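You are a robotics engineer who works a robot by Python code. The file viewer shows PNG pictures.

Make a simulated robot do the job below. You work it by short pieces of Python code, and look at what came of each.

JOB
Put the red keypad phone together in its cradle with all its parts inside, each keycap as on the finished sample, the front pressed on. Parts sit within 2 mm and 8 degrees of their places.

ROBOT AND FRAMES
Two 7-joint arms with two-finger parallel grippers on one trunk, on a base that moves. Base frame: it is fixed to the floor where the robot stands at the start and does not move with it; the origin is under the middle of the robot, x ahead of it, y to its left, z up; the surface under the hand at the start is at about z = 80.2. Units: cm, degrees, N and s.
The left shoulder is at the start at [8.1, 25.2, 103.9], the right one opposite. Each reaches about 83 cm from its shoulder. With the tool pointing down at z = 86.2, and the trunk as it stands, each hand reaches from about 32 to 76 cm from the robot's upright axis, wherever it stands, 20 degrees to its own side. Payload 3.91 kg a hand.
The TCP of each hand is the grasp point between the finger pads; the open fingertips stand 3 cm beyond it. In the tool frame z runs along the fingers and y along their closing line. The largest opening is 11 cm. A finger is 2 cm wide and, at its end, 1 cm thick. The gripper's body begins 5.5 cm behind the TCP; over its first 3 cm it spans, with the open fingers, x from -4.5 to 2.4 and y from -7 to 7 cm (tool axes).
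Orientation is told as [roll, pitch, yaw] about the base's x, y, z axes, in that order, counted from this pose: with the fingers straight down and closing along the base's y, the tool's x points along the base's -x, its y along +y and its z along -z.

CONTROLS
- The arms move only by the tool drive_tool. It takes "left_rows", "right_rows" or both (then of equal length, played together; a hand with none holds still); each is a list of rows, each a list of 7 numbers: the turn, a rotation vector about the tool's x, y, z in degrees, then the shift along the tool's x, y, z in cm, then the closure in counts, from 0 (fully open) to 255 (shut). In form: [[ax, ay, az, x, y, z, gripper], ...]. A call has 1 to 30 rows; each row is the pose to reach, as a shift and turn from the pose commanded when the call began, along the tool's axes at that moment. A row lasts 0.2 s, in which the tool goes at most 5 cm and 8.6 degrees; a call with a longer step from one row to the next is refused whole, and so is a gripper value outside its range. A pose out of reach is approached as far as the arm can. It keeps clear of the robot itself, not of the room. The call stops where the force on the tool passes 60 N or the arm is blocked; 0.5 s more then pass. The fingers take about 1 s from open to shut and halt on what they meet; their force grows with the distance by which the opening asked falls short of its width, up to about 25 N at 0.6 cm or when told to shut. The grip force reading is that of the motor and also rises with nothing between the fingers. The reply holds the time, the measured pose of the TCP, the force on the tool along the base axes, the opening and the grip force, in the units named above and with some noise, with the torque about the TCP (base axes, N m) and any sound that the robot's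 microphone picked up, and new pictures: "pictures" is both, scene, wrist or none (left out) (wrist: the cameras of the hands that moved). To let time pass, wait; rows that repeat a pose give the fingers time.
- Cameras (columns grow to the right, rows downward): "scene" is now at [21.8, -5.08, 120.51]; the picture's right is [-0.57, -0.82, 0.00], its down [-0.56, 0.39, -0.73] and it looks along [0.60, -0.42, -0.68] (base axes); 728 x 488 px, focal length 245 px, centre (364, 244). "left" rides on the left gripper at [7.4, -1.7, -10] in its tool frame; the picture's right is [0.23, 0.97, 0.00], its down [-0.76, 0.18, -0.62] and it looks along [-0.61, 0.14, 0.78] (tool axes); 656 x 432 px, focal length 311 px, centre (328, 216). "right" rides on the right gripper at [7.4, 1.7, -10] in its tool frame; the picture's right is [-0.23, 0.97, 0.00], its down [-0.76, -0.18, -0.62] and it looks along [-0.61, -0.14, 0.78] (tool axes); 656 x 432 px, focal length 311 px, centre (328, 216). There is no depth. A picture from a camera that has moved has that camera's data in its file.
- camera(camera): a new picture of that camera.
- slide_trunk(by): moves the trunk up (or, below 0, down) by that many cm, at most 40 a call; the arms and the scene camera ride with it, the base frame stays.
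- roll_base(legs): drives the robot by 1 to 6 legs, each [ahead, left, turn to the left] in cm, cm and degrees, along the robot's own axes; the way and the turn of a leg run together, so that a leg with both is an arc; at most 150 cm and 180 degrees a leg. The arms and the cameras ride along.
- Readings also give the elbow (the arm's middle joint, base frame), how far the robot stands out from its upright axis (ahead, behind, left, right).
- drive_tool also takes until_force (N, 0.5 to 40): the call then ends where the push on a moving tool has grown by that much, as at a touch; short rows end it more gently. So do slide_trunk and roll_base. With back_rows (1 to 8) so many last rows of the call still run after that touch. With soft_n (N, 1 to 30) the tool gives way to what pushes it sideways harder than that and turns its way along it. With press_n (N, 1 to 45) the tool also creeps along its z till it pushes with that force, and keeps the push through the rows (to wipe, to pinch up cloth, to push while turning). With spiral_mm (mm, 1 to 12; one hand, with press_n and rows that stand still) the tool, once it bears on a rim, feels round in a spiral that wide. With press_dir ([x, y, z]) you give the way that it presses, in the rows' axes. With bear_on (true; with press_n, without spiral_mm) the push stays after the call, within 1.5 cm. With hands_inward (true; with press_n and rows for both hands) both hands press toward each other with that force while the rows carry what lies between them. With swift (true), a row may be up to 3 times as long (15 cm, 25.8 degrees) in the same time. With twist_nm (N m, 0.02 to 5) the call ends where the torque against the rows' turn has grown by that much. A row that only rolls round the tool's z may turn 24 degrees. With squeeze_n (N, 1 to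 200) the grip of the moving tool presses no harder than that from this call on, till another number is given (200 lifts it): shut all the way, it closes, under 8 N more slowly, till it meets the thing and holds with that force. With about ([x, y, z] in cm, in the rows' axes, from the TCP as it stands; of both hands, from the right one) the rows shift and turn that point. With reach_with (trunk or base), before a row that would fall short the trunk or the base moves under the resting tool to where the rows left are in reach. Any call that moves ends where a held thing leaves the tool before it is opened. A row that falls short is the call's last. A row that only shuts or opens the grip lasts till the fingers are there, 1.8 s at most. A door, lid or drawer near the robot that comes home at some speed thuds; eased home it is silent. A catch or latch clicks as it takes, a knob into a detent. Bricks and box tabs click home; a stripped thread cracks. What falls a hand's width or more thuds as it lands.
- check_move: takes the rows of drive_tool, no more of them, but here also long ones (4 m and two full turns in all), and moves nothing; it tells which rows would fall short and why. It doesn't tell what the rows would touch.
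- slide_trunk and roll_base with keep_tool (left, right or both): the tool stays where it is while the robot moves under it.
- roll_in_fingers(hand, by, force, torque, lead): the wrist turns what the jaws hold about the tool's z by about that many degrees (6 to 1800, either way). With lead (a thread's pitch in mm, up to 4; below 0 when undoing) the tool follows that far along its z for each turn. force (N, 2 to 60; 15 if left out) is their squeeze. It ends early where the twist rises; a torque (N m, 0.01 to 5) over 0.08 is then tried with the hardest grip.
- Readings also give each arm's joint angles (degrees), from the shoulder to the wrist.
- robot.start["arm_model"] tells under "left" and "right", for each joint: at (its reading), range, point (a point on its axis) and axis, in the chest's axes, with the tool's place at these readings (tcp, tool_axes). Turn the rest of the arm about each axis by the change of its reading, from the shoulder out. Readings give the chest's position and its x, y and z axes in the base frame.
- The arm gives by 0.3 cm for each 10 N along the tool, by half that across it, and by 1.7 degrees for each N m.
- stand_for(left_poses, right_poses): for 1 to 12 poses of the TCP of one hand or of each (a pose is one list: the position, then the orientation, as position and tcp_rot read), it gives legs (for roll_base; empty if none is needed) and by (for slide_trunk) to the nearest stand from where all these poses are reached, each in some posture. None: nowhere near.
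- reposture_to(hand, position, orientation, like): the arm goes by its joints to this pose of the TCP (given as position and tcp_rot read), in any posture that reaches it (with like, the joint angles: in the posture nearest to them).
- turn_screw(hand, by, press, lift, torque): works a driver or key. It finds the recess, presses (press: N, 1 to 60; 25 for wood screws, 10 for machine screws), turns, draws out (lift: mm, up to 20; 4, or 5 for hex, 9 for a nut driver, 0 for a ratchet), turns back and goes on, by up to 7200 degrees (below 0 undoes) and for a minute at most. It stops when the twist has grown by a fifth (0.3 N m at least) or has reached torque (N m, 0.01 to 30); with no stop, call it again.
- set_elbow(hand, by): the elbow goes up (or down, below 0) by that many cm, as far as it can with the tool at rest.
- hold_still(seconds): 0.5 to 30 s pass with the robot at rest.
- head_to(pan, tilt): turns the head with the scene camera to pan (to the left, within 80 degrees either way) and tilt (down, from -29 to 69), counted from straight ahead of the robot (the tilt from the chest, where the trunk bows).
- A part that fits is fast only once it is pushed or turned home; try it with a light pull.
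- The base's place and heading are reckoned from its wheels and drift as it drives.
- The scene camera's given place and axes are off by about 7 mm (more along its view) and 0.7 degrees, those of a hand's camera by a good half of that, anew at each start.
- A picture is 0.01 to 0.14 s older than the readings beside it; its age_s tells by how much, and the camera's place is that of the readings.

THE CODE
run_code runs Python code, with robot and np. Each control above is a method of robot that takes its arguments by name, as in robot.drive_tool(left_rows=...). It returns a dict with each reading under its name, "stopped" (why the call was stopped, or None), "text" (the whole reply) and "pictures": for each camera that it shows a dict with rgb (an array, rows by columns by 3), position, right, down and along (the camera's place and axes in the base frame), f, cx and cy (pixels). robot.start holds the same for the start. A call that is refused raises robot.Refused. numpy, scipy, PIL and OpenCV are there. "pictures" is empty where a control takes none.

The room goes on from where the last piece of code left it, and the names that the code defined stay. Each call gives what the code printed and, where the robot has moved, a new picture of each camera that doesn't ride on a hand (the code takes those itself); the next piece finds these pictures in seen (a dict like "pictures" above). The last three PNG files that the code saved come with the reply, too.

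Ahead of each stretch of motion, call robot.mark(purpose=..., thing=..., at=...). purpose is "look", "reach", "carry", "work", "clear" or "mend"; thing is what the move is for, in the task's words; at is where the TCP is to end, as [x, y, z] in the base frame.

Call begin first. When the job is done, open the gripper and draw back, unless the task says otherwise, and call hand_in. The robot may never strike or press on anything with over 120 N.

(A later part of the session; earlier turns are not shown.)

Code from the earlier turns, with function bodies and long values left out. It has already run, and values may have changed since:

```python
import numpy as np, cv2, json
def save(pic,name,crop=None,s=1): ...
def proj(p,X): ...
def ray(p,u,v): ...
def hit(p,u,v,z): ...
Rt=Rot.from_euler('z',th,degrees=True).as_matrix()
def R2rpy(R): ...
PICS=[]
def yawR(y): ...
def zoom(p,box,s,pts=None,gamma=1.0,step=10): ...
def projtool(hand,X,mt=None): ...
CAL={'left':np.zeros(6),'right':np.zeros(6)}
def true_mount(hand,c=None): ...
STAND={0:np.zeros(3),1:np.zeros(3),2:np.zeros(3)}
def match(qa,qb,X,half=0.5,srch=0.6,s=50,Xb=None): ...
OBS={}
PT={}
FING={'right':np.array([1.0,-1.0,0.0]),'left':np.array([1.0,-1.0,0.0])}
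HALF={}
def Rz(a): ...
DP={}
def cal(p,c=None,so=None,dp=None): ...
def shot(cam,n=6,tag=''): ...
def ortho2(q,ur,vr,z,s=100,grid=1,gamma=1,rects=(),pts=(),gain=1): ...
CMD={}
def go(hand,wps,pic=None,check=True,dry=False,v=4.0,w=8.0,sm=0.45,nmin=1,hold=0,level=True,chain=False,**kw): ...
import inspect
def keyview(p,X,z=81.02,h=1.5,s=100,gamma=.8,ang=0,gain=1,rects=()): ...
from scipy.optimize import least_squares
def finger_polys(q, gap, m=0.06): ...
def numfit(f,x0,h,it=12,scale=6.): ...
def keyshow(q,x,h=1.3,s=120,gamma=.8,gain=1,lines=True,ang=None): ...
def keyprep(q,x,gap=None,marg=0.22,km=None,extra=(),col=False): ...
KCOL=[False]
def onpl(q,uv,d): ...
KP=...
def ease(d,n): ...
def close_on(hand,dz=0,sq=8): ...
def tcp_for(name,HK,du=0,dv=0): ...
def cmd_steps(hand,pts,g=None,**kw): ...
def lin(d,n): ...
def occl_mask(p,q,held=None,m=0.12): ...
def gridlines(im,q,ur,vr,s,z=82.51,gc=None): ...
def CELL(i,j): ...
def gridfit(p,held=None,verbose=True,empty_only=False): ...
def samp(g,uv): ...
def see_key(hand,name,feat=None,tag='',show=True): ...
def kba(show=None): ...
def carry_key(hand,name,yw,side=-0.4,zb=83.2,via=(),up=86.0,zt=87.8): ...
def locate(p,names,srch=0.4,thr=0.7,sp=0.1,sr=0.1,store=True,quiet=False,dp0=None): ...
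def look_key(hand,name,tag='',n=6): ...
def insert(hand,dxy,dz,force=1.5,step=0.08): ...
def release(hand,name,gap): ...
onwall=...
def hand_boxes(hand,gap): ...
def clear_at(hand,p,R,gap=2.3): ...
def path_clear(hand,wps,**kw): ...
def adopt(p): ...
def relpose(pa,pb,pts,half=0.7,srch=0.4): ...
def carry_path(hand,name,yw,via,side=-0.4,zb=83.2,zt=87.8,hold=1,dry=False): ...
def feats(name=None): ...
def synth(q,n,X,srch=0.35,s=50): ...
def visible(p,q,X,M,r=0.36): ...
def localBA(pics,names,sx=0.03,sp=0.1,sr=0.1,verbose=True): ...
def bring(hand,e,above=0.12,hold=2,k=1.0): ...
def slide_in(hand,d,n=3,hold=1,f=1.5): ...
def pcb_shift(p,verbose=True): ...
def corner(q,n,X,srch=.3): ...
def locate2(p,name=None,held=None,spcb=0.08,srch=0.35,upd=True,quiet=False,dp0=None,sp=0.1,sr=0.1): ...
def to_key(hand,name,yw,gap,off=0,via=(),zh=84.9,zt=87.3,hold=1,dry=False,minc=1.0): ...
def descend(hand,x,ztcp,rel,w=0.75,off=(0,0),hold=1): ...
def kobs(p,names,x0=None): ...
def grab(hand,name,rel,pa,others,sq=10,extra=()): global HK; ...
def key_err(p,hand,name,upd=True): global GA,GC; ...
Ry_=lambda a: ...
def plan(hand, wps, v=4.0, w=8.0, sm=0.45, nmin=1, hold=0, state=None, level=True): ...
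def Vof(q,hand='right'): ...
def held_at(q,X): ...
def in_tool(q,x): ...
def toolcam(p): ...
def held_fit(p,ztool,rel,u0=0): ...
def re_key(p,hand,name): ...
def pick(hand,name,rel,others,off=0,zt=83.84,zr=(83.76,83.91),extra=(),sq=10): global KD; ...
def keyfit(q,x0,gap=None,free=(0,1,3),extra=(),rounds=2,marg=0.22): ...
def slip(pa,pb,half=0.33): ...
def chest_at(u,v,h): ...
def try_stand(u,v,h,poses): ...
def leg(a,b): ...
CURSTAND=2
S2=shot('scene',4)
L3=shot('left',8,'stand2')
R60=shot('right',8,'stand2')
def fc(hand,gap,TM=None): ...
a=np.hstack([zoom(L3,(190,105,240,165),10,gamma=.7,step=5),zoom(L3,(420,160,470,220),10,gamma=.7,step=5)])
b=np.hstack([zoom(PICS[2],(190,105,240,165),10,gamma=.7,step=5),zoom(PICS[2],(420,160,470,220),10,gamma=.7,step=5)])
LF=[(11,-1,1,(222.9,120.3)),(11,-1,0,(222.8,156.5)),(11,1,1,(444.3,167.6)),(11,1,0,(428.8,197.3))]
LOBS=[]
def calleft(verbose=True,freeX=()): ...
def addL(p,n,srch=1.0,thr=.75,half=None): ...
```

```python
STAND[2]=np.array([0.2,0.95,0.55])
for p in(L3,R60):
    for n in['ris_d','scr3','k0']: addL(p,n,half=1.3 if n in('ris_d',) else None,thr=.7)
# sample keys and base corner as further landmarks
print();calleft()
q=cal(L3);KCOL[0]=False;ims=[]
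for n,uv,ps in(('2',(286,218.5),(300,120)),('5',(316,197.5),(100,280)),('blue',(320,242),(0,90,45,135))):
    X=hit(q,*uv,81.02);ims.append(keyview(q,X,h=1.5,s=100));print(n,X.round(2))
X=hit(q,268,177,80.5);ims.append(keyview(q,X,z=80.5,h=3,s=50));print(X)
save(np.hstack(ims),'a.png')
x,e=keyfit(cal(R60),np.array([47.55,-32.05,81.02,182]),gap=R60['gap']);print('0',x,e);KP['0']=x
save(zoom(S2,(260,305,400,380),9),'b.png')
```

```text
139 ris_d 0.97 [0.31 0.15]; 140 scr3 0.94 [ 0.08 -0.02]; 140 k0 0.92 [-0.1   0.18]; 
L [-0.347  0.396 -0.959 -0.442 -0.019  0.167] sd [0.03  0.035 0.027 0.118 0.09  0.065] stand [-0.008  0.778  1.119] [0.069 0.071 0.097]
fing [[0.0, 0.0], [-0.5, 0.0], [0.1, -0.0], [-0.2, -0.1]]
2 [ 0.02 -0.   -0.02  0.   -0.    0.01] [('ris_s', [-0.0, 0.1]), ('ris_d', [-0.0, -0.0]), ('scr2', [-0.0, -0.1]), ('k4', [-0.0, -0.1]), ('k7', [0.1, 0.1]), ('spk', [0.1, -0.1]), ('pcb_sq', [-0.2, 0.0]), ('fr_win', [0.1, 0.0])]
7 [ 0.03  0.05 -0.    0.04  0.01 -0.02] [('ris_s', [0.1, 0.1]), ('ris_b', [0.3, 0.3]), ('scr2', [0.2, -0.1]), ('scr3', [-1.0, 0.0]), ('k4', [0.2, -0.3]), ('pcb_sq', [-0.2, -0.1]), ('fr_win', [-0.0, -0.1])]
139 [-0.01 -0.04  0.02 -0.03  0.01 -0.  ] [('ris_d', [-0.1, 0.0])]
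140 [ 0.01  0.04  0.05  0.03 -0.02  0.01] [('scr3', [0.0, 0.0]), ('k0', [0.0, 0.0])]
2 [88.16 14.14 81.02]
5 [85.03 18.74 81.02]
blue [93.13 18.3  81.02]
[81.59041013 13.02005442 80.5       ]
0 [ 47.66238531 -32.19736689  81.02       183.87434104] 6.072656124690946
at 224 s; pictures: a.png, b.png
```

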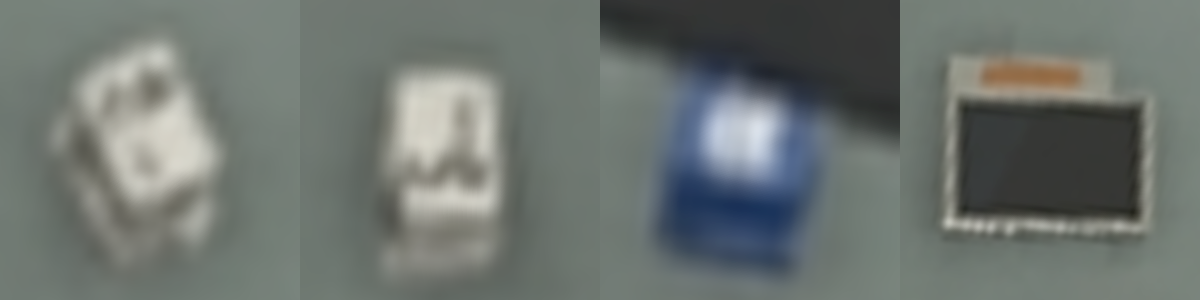

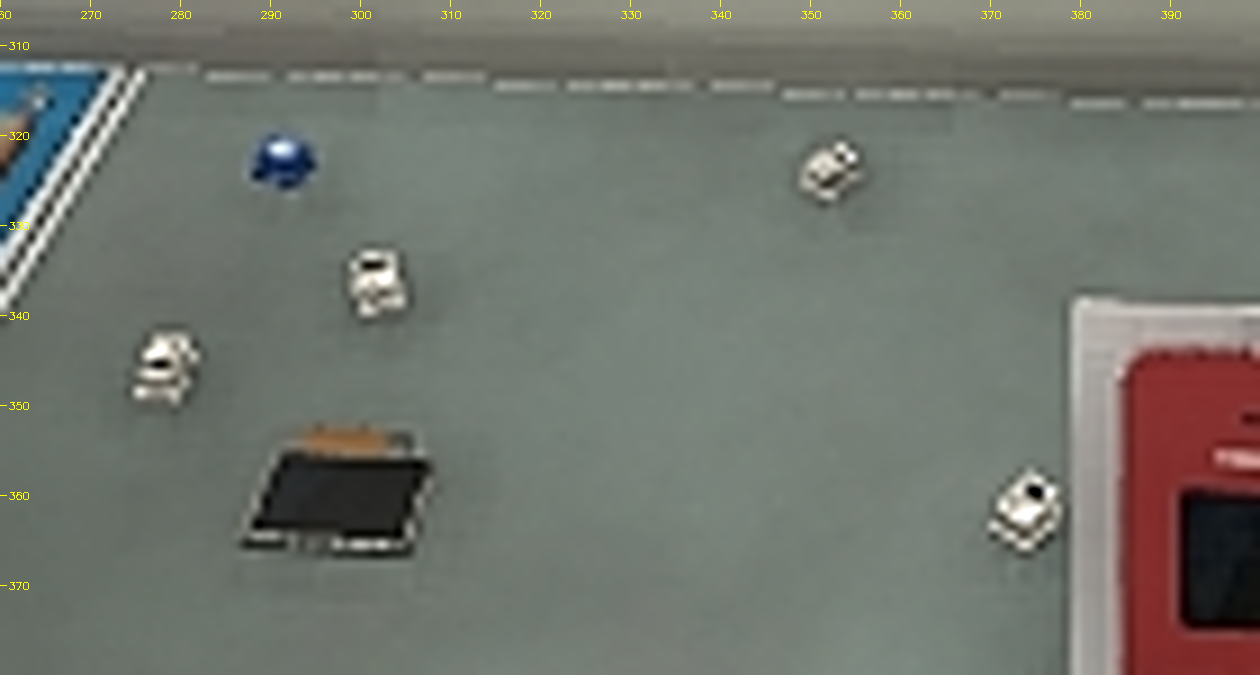

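```python
q=cal(L3);print('easel corners',hit(q,510,96,80.3).round(1),hit(q,481,225,80.3).round(1))
A_=hit(q,510,96,80.3)
for uv in((547,175),(580,270),(610,380)):
    r_=ray(q,*uv);print((q['position']+r_*(A_[1]-q['position'][1])/r_[1]).round(1))
def mark(purpose,thing,p):
    so=STAND[CURSTAND];o=np.array([53,-6,0.]);X=Rz(-so[2])@(np.array(p[:3],float)-o-np.r_[so[:2],0])+o
    robot.mark(purpose=purpose,thing=thing,at=(Rt@X).round(1).tolist())
CMD['left']=(cal(L3)['tp'],cal(L3)['R']);CMD['right']=(cal(R60)['tp'],cal(R60)['R']);print(CMD['left'][0],R2rpy(CMD['left'][1]),CMD['right'][0],R2rpy(CMD['right'][1]))
KCOL[0]=False
KP['2']=keyfit(q,np.array([88.2,14.17,81.02,298]))[0];KP['5']=keyfit(q,np.array([85.2,18.77,81.02,88]))[0];KP['blue']=np.array([93.3,18.25,81.02,82.]);KP['#']=np.array([81.55,-3.7,81.02,228.])
print(KP['2'],KP['5']);save(np.hstack([keyshow(q,KP[n]) for n in('2','5','blue')]),'a.png')
WALL=97.8
k=KP['blue'];yw=-8;tl=-9;P=k[:2]-(Rz(yw)@[0.47,0,0])[:2]
wb=[(84,19.5,95,-12,2.0,None,-5),(P[0]-1.6,P[1]+0.2,87.5,yw,2.0,None,tl),(P[0]-0.5,P[1],85.1,yw,2.0,1.5)]
path_clear('left',wb);go('left',wb,chain=True,dry=True);print(clear_at('left',np.r_[P,83.75],yawR(yw)@Ry_(tl)))
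```

```text
easel corners [74.4 41.1 80.3] [92.9 41.7 80.3]
[78.3 41.1 90. ]
[82.7 41.1 97.5]
[ 87.4  41.1 104.1]
[ 69.26139606  22.30421584 103.26686647] [ -0.03204251  -0.06724489 -18.96637635] [ 46.68295601 -32.77073397  90.96789046] [0.11985524 0.12487132 0.3265491 ]
[ 88.40598981  14.16222012  81.02       294.6677502 ] [85.09940244 18.77734767 81.02       90.92595354]
rows 11 min clearance 1.57 box-wall at row 10 [22.0, 20.0, 16.9, 13.9, 10.9, 8.0, 5.4, 3.4, 2.2, 1.7, 1.6]
11 every row is in reach
(np.float64(1.0681665305797168), 'box-wall')
at 224 s; pictures: scene, a.png
```

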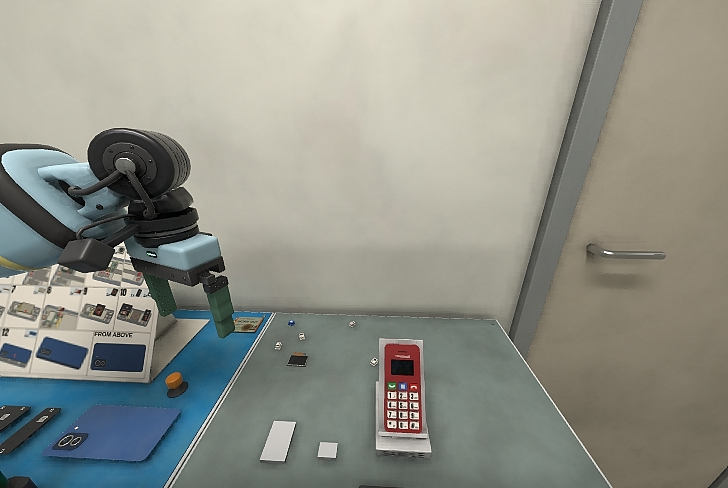

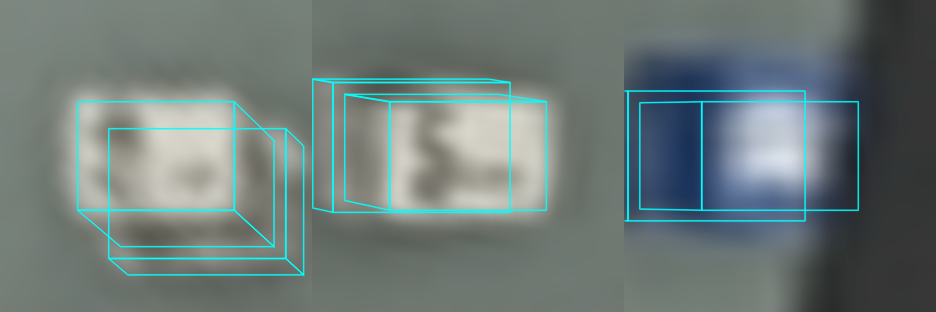

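```python
import inspect
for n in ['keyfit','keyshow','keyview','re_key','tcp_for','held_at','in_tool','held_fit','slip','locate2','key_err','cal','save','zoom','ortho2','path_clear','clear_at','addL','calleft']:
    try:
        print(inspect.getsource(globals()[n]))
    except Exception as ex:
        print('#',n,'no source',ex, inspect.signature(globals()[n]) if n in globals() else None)
print(KP)
save(L3,'a.png',s=1.5)
```

```text
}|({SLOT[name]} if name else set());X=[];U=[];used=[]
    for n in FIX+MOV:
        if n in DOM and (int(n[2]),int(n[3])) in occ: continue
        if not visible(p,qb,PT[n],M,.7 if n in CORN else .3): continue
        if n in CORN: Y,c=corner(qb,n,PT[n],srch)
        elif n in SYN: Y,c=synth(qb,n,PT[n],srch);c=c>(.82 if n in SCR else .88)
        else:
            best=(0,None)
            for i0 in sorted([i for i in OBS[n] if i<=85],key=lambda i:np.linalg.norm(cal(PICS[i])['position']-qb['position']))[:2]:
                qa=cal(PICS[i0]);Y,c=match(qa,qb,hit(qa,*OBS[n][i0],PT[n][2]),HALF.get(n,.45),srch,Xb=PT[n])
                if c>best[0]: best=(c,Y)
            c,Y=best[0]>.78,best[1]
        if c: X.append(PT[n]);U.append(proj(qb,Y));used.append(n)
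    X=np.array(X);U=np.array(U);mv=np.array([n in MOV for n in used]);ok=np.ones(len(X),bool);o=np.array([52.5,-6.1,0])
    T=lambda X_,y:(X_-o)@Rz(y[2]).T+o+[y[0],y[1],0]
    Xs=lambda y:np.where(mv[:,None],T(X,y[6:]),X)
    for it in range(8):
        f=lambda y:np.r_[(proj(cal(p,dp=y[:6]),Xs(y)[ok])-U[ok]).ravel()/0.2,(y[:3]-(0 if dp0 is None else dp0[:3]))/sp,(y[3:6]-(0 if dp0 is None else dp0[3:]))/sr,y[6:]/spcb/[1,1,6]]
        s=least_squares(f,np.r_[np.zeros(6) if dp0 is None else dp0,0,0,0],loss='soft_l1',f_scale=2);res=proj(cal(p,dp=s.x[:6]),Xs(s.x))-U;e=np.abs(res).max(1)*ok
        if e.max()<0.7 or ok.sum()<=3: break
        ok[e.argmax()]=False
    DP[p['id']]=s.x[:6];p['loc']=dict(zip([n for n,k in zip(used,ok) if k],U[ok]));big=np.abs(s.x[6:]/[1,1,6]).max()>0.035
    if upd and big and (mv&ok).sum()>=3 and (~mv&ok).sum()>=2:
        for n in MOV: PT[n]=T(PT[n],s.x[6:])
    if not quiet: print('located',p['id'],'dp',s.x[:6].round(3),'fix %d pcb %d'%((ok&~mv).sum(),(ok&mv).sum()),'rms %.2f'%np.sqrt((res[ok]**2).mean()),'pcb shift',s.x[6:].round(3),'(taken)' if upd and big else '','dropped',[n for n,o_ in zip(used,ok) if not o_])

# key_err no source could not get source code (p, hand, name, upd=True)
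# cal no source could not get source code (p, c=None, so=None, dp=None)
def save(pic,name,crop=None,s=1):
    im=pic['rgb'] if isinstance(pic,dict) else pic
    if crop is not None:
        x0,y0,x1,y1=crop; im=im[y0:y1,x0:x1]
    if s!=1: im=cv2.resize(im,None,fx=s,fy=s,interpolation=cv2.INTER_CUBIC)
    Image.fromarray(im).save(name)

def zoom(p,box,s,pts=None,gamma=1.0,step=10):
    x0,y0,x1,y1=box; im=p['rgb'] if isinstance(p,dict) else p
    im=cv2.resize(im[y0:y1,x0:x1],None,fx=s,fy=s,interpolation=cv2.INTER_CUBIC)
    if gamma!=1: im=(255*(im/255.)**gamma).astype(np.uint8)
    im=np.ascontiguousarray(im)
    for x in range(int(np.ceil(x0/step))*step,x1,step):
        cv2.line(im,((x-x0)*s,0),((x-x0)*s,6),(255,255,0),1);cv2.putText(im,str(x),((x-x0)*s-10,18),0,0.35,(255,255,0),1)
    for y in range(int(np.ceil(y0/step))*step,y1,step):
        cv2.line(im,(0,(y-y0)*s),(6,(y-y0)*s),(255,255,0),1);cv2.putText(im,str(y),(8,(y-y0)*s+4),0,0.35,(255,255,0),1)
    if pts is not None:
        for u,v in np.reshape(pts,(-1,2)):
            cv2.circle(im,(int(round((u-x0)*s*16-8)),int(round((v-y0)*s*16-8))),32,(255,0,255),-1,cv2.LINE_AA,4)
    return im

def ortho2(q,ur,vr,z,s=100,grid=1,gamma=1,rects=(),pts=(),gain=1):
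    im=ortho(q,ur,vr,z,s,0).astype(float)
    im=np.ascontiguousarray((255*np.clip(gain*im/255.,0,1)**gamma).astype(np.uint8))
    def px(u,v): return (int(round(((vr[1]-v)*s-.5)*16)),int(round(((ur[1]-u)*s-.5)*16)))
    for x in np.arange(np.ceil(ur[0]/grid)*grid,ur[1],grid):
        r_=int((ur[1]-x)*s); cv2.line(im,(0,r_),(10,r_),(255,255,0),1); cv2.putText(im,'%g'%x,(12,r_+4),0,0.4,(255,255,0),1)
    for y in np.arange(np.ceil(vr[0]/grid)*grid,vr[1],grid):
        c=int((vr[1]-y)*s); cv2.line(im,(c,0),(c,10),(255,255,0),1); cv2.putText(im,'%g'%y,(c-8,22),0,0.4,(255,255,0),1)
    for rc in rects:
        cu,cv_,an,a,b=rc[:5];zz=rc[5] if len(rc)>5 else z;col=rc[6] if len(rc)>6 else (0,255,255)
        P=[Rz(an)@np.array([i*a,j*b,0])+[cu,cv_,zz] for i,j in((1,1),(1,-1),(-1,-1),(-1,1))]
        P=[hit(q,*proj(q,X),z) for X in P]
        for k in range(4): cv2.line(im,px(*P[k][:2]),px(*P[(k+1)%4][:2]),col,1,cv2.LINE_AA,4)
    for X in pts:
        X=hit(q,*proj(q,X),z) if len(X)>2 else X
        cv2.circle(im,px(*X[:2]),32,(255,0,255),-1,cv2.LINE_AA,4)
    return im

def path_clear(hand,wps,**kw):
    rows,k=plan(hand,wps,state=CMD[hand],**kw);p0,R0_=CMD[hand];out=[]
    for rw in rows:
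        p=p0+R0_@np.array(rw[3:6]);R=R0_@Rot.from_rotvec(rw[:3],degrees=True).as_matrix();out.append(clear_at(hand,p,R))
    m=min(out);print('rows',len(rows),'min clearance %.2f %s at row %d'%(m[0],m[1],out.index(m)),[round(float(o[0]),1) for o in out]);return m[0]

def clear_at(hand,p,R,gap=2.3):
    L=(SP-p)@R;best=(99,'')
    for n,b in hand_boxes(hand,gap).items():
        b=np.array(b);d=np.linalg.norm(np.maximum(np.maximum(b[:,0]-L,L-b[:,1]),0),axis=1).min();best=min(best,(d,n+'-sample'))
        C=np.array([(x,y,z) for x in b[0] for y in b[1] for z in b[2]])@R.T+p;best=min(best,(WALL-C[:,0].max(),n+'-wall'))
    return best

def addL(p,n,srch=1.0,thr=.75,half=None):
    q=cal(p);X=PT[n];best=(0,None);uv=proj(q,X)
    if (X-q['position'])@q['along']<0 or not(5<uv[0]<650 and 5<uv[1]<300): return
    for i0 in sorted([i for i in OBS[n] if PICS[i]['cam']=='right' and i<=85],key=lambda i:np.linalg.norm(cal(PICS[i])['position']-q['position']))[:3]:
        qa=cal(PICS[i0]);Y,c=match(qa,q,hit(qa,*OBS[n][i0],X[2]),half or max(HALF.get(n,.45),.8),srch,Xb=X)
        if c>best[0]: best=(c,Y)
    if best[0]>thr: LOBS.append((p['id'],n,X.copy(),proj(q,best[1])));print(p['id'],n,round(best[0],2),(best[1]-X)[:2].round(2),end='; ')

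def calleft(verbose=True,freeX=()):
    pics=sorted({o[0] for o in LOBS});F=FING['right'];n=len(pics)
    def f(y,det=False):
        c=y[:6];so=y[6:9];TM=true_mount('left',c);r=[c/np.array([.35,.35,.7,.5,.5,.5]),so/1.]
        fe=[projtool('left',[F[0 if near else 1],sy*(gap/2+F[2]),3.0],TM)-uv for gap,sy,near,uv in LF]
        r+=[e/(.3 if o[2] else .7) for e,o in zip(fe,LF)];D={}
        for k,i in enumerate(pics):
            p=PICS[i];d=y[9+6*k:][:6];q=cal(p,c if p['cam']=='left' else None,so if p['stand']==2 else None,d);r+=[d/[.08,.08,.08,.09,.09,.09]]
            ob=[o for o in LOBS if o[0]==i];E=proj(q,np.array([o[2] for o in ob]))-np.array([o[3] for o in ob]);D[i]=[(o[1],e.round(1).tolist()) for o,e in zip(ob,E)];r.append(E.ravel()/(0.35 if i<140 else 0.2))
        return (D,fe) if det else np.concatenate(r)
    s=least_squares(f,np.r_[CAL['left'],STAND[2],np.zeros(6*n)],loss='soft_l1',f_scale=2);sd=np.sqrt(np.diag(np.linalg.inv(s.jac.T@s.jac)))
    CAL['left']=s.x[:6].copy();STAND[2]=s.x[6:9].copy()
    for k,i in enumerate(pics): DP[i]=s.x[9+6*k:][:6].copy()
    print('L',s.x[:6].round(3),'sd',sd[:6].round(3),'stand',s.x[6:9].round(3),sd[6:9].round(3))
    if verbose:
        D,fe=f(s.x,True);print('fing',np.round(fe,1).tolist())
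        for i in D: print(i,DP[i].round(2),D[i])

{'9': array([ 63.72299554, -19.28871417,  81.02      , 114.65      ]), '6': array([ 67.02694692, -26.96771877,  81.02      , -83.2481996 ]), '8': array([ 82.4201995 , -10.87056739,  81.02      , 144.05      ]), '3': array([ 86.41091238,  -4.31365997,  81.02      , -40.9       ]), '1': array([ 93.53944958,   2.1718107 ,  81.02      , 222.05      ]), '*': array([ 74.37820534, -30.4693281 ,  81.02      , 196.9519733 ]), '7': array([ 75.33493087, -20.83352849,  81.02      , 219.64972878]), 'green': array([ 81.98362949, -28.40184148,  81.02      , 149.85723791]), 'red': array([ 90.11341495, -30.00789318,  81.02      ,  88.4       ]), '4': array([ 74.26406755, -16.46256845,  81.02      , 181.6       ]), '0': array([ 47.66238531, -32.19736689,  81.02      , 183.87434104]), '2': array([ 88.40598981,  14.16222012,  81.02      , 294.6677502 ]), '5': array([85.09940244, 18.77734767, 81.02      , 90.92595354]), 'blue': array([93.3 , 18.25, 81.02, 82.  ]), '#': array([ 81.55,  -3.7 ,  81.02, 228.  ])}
at 224 s; pictures: a.png
```

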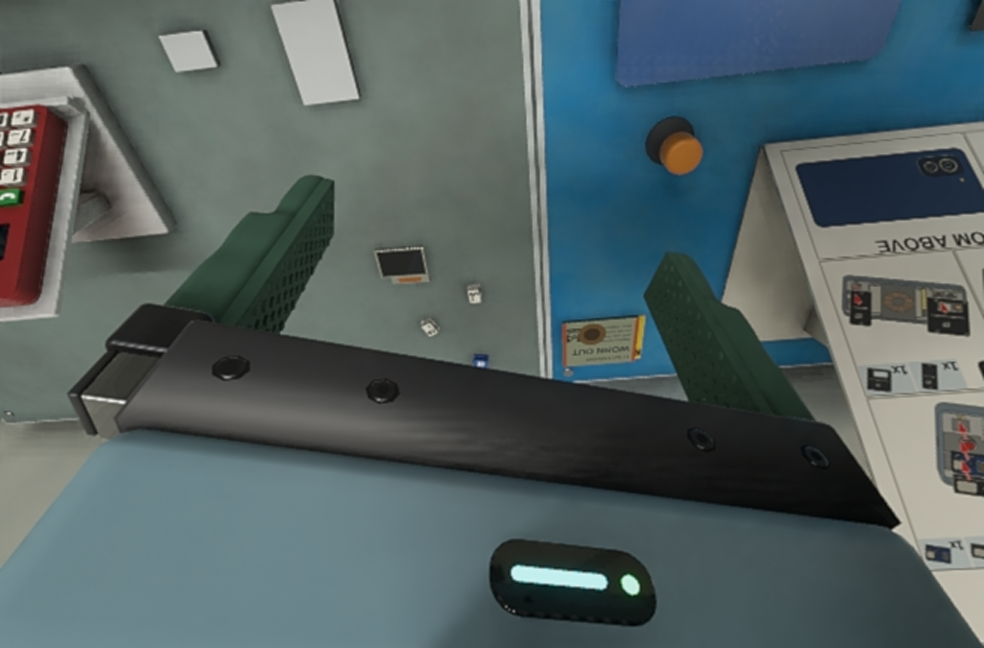

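```python
import types,dis
fs=[n for n,f in globals().items() if isinstance(f,types.FunctionType) and f.__globals__ is globals()]
ns=[]
for n in fs:
    try: inspect.getsource(globals()[n])
    except Exception: ns.append(n)
print(fs);print(ns)
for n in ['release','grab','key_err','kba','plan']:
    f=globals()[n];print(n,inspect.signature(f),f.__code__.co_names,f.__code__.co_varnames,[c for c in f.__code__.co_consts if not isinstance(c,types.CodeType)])
print([(p['id'],p['cam'],p.get('tag')) for p in PICS if p['id']<60 or p['id']>135])
```

```text
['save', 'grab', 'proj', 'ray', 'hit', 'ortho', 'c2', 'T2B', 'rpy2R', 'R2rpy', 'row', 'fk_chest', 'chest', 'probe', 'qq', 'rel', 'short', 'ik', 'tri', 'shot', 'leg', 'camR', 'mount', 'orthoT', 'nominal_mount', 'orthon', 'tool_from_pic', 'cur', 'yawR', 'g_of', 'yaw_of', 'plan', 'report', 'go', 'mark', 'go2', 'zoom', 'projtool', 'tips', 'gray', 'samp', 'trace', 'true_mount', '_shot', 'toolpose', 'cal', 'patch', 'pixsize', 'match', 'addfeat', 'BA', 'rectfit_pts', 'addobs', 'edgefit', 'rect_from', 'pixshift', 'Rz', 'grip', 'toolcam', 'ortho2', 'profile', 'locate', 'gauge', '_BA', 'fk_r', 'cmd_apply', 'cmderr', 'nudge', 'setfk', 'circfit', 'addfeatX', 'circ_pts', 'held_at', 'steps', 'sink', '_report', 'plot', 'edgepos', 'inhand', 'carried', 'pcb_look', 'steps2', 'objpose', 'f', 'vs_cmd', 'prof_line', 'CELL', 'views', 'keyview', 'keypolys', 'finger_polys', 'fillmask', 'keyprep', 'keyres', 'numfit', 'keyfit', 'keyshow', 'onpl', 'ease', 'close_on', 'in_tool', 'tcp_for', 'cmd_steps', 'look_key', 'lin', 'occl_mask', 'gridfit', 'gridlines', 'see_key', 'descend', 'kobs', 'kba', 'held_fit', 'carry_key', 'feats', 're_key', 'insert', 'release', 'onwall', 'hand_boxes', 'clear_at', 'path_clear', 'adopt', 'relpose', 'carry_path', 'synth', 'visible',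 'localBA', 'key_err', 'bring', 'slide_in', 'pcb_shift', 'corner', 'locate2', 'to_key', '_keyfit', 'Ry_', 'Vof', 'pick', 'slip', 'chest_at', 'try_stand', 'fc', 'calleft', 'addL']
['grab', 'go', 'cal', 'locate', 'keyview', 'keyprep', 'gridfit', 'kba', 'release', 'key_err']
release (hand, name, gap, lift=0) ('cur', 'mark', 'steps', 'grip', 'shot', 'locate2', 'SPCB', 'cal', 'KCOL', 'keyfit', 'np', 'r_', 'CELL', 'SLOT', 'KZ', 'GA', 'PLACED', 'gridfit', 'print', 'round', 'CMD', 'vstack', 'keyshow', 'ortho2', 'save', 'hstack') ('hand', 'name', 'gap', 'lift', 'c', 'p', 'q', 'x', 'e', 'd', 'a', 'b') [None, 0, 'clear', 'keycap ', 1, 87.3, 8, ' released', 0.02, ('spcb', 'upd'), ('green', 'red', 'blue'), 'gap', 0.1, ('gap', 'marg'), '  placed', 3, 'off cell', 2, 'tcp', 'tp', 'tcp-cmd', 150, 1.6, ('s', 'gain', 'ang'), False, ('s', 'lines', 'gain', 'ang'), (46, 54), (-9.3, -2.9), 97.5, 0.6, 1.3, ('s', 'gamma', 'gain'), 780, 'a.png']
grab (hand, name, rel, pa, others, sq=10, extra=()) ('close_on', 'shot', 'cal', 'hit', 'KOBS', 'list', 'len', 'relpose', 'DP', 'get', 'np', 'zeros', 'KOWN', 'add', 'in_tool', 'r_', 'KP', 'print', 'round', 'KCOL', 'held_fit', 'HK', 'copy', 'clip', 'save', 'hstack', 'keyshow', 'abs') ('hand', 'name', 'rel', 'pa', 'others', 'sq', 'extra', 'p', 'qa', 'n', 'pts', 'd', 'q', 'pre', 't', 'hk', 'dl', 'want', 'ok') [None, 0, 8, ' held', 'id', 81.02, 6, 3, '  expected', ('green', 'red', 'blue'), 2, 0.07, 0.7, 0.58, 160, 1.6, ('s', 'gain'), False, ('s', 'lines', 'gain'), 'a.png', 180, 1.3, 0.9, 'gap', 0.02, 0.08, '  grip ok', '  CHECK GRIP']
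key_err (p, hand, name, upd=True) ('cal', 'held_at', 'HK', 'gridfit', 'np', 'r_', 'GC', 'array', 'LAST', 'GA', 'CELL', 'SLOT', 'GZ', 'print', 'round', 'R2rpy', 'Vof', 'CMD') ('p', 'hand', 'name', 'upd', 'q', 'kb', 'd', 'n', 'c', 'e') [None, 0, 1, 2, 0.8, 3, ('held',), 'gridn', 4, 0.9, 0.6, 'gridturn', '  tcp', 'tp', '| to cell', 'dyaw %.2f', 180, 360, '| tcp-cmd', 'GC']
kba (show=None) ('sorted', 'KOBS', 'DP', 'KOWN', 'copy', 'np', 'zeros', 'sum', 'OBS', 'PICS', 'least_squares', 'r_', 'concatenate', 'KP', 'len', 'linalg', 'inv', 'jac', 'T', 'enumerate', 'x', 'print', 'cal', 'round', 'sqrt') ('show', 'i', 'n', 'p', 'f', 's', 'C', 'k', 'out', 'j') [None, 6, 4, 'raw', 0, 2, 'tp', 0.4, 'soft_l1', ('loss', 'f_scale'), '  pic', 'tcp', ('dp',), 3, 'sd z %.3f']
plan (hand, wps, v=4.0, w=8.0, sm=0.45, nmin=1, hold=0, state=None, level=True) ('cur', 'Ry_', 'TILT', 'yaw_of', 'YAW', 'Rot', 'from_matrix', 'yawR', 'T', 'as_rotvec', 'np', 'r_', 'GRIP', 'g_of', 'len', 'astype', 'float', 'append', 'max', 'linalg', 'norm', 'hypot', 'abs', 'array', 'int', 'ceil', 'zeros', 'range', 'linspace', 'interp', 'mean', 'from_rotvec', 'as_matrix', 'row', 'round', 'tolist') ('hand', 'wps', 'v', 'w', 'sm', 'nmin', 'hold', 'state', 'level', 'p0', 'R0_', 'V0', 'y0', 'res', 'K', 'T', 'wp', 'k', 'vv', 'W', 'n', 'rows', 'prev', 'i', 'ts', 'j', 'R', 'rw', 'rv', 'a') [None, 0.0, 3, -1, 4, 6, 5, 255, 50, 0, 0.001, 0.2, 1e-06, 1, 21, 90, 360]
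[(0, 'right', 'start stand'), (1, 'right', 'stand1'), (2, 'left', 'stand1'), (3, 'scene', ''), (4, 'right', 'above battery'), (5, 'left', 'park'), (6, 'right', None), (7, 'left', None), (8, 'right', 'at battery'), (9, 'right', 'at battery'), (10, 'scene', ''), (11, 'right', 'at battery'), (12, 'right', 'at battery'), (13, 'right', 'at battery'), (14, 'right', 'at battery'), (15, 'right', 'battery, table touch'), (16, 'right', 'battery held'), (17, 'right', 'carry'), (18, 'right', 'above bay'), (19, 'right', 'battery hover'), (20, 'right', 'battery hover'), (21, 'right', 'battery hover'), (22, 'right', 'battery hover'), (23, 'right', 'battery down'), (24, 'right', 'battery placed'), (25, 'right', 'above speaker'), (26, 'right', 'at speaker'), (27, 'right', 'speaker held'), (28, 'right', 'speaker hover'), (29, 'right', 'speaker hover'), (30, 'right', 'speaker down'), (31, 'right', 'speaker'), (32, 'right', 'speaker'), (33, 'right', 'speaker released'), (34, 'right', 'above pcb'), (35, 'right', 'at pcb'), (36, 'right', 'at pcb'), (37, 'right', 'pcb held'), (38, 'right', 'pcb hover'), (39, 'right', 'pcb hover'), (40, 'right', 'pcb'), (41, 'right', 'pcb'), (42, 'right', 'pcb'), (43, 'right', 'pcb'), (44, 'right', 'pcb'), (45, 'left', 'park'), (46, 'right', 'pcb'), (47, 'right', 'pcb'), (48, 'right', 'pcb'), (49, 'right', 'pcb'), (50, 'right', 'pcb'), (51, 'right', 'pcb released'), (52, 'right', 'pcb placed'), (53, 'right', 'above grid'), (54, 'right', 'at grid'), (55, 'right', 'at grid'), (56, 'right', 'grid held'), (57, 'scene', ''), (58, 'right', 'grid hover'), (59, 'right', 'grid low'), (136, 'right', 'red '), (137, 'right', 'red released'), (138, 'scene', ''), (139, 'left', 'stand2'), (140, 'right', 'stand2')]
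at 224 s; pictures: none, as the robot has not moved
```

```python
print([(p['id'],p['cam'],p.get('tag')) for p in PICS if 60<=p['id']<=135])
save(PICS[138],'a.png',s=1.5);save(PICS[140],'b.png',s=1.5);save(PICS[137],'c.png',s=1.5)
```

```text
[(60, 'right', 'grid low2'), (61, 'right', 'grid in'), (62, 'right', 'grid released'), (63, 'right', '9 hover'), (64, 'right', '9 low'), (65, 'right', '9 held'), (66, 'right', '9 over'), (67, 'right', '9 '), (68, 'right', '9 '), (69, 'right', '9 '), (70, 'right', '9 '), (71, 'right', '9 '), (72, 'right', '9 released'), (73, 'right', '6 '), (74, 'right', '6 '), (75, 'right', '6 held'), (76, 'right', '6 '), (77, 'right', '6 '), (78, 'right', '6 '), (79, 'right', '6 '), (80, 'right', '6 released'), (81, 'scene', ''), (82, 'right', '8 '), (83, 'right', '8 '), (84, 'right', '8 held'), (85, 'right', '8 '), (86, 'right', '8 '), (87, 'right', '8 '), (88, 'right', '8 '), (89, 'right', '8 '), (90, 'right', '8 '), (91, 'right', '8 released'), (92, 'right', '* '), (93, 'right', '* '), (94, 'right', '* held'), (95, 'right', '* '), (96, 'right', '* '), (97, 'right', '* '), (98, 'right', '* released'), (99, 'right', '4 '), (100, 'right', '4 '), (101, 'scene', ''), (102, 'right', '4 held'), (103, 'right', '4 '), (104, 'right', '4 '), (105, 'right', '4 '), (106, 'right', '4 released'), (107, 'right', '3 '), (108, 'right', '3 low'), (109, 'right', '3 held'), (110, 'right', '3 '), (111, 'right', '3 '), (112, 'right', '3 '), (113, 'right', '3 released'), (114, 'right', 'green '), (115, 'right', 'green low'), (116, 'right', 'green held'), (117, 'right', 'green '), (118, 'right', 'green '), (119, 'right', 'green '), (120, 'right', 'green released'), (121, 'right', '7 '), (122, 'right', '7 low'), (123, 'right', '7 held'), (124, 'right', '7 '), (125, 'right',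 '7 '), (126, 'right', '7 '), (127, 'right', '7 '), (128, 'right', '7 released'), (129, 'right', 'red '), (130, 'right', 'red low'), (131, 'right', 'red low'), (132, 'right', 'red held'), (133, 'right', 'red '), (134, 'right', 'red '), (135, 'right', 'red ')]
at 224 s; pictures: a.png, b.png, c.png
```

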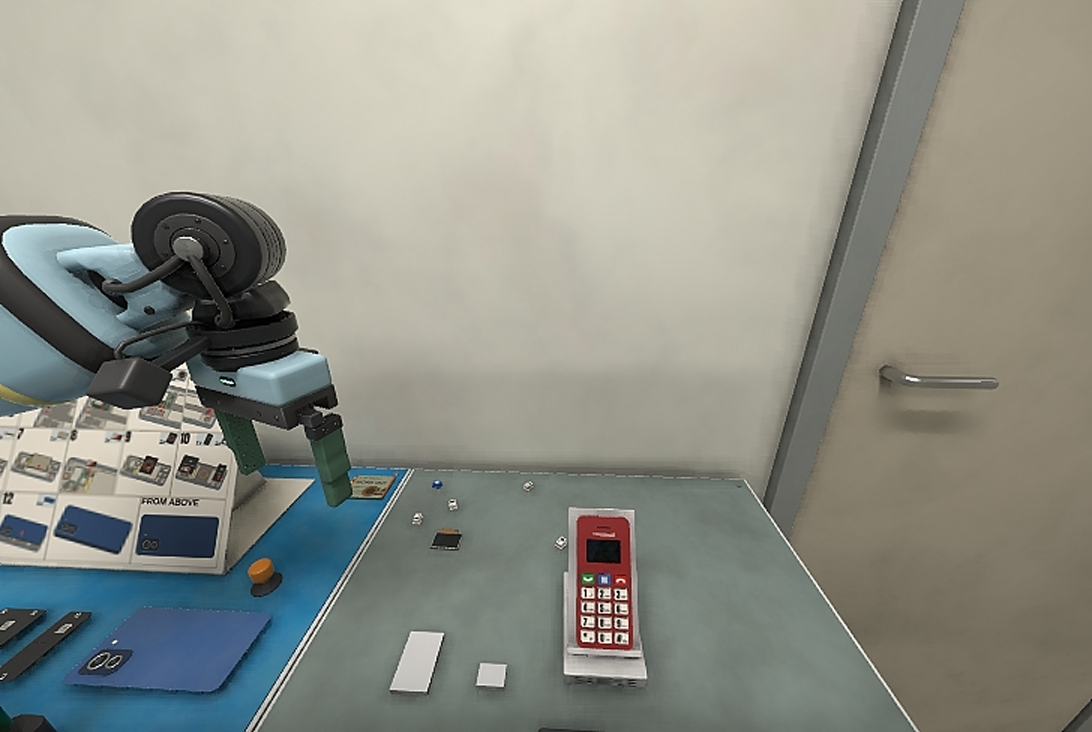

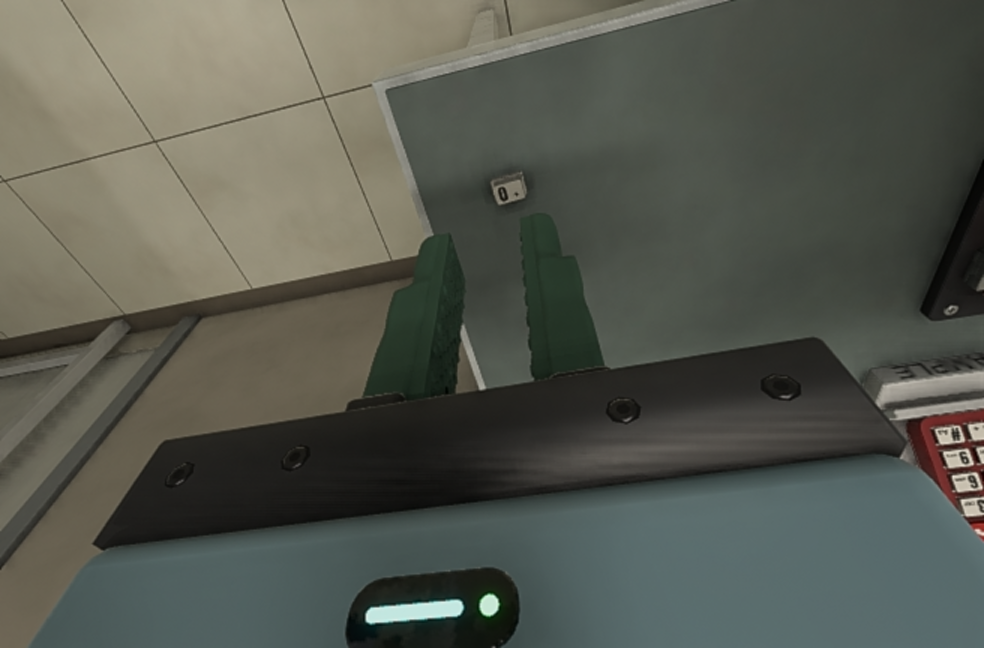

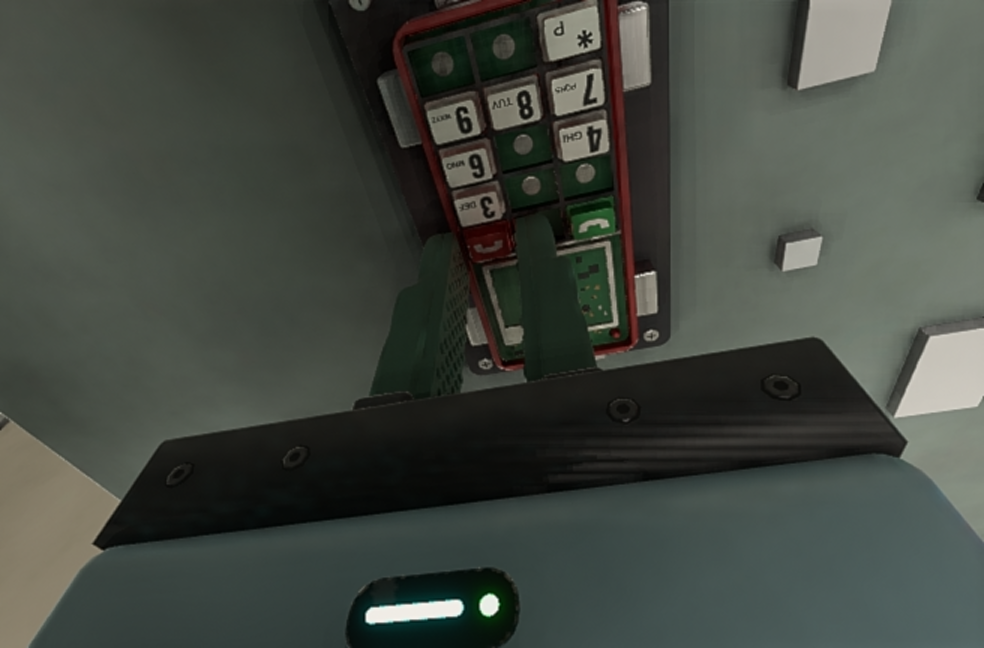

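```python
m=path_clear('left',wb);assert m>0.8
mark('reach','keycap blue',(wb[-1][0],wb[-1][1],83.9))
r=go('left',wb,chain=True,hold=1)
p=shot('left',8,'blue hover');B1=p
q=cal(p);print(q['tp'],R2rpy(q['R']),p['gap'])
save(p,'b.png',s=1.5)
save(ortho2(q,(91.5,95.2),(16.3,20.2),81.02,s=180,gain=1.6,gamma=.8),'a.png')
```

```text
rows 11 min clearance 1.57 box-wall at row 10 [22.0, 20.0, 16.9, 13.9, 10.9, 8.0, 5.4, 3.4, 2.2, 1.7, 1.6]
left t=226.7 p=[92.91 16.8  85.01] rpy=[-0.06 -8.9 ] yaw=-9.32 gap=1.95 gf=0.0 F=[-0.4 -0.6  0.2] el=[ 65.  35. 103.] q=[122, 49, -87, 70, -96, 84, -147] 
[92.45027851 18.35222166 85.00973752] [-0.06413801 -8.89656017 -8.20082938] 1.95
at 227 s; pictures: scene, b.png, a.png
```

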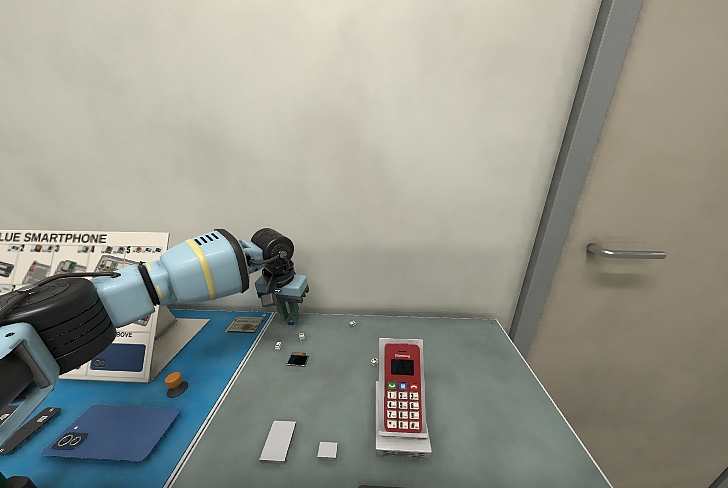

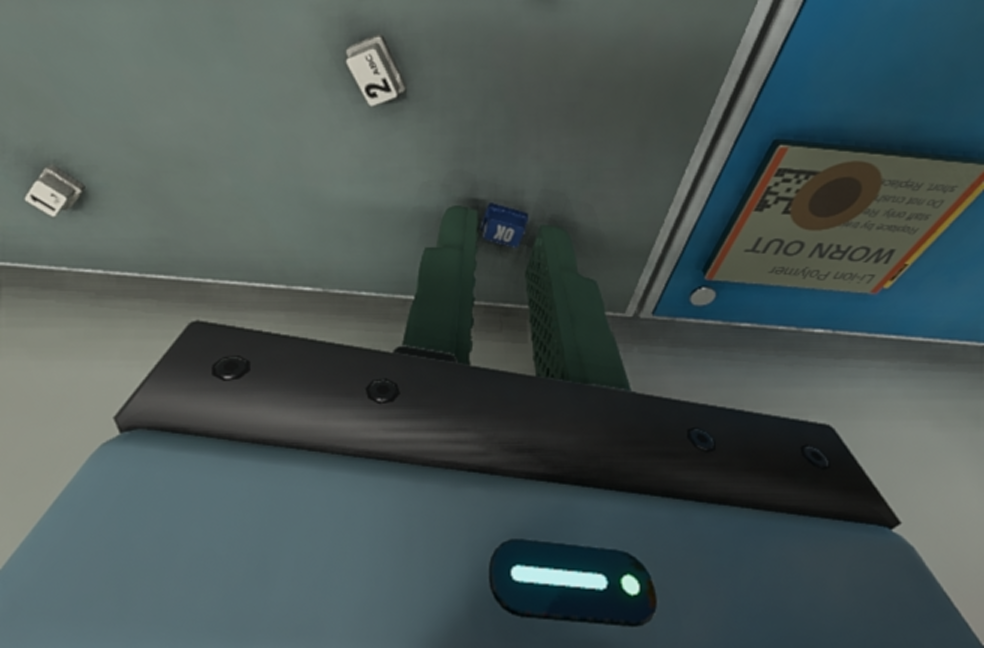

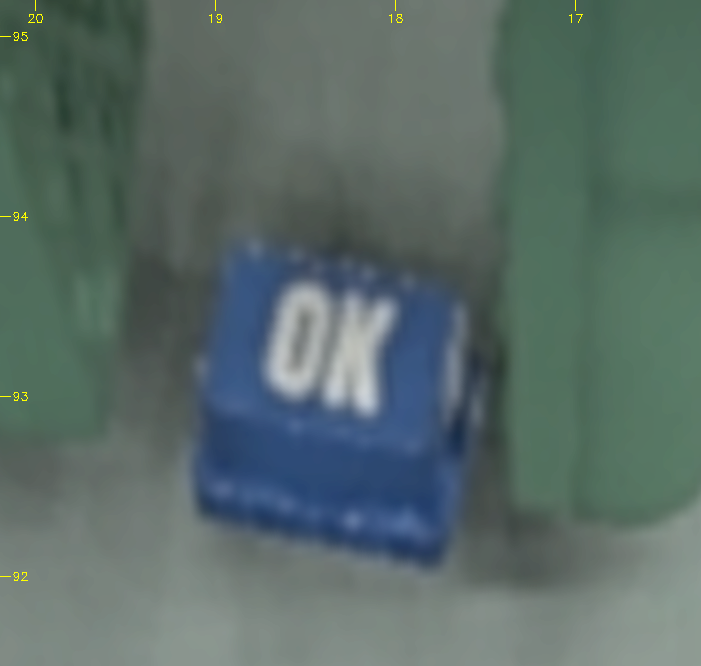

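```python
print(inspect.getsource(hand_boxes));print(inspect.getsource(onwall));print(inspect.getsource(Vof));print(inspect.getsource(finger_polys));print(FING)
KP['blue']=np.array([93.25,18.33,81.02,-11.])
kobs(B1,['blue','2','1'])
q=cal(B1);KCOL[0]=True;x,e=keyfit(q,KP['blue'],gap=B1['gap']);print(x,e)
save(np.hstack([keyshow(q,x,s=160,gain=1.6),keyshow(q,x,s=160,lines=False,gain=1.6)]),'a.png')
# table far edge
for px in [(20,178),(120,184),(220,191),(330,199),(400,205)]: print(hit(q,*px,80.22).round(2))
save(zoom(B1,(0,150,440,250),3),'b.png')
for tl in (0,-3,-5,-7,-9):
    for off in (0,0.25):
        R=yawR(-11)@Ry_(tl) if False else None
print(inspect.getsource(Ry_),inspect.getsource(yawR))
```

```text
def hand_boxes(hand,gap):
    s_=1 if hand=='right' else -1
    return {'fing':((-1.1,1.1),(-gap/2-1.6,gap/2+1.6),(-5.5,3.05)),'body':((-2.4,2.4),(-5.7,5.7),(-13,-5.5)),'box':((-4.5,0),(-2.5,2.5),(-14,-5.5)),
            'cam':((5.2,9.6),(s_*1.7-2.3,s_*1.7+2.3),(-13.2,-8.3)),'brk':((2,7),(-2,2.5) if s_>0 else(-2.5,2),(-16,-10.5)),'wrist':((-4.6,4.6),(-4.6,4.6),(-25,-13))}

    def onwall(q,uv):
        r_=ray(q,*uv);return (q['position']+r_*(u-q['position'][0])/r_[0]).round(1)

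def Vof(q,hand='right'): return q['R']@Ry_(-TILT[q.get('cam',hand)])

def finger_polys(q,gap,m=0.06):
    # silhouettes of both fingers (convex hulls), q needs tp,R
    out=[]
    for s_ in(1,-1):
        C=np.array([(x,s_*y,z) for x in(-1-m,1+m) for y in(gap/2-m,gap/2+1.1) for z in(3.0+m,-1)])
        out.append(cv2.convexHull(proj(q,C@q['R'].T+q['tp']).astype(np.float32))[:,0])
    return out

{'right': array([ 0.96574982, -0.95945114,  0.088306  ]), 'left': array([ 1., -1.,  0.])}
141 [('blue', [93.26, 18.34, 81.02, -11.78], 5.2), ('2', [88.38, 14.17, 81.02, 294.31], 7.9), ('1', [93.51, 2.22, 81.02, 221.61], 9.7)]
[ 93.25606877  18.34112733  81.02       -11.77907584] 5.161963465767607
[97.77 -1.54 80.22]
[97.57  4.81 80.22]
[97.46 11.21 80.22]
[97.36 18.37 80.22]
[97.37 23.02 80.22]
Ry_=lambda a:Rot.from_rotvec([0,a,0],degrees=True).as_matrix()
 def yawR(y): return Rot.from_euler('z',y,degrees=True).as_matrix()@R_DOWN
at 227 s; pictures: a.png, b.png
```

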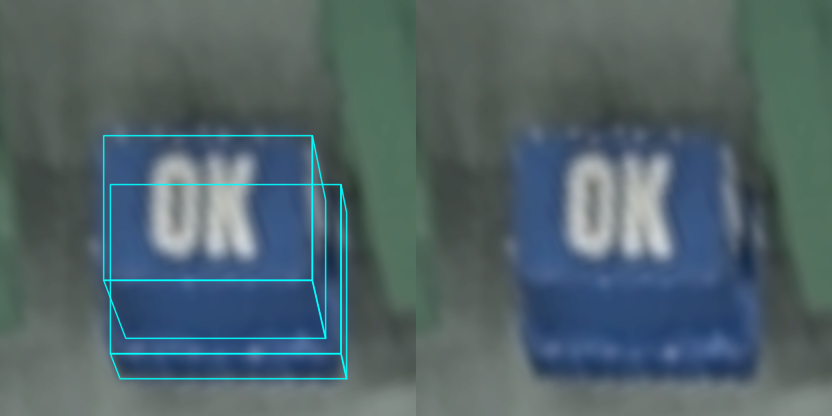

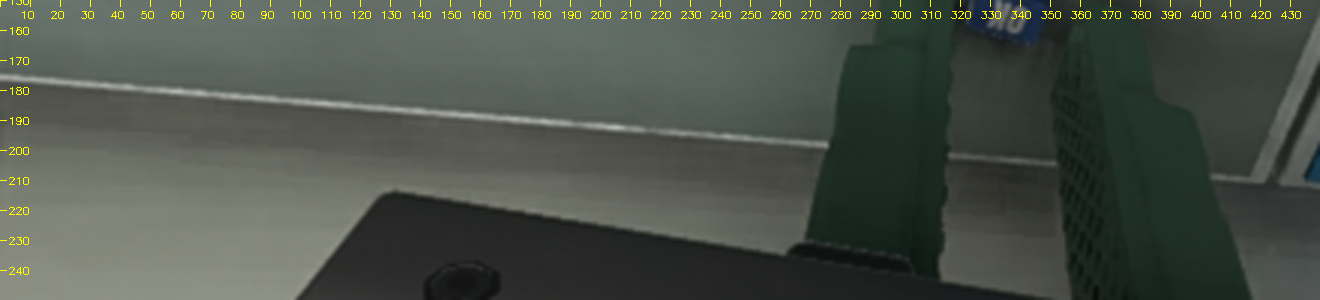

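```python
R60=PICS[140]
save(zoom(R60,(0,150,300,260),4,gamma=.7),'a.png')
pr=shot('right',8,'stand2 b')
ims=[]
for i in (0,1,2,5,45,114,121,129):
    ims.append(cv2.resize(PICS[i]['rgb'],(492,324)))
save(np.vstack([np.hstack(ims[:3]),np.hstack(ims[3:6]),np.hstack(ims[6:]+[ims[0]*0])]),'b.png')
zs=[]
for i in range(12):
    r=robot.camera(camera='left');zs.append(r.get('left_position'))
print(zs, list(r.keys()))
```

```text
[None, None, None, None, None, None, None, None, None, None, None, None] ['stopped', 'text', 'taken', 'pictures']
at 227 s; pictures: a.png, b.png
```

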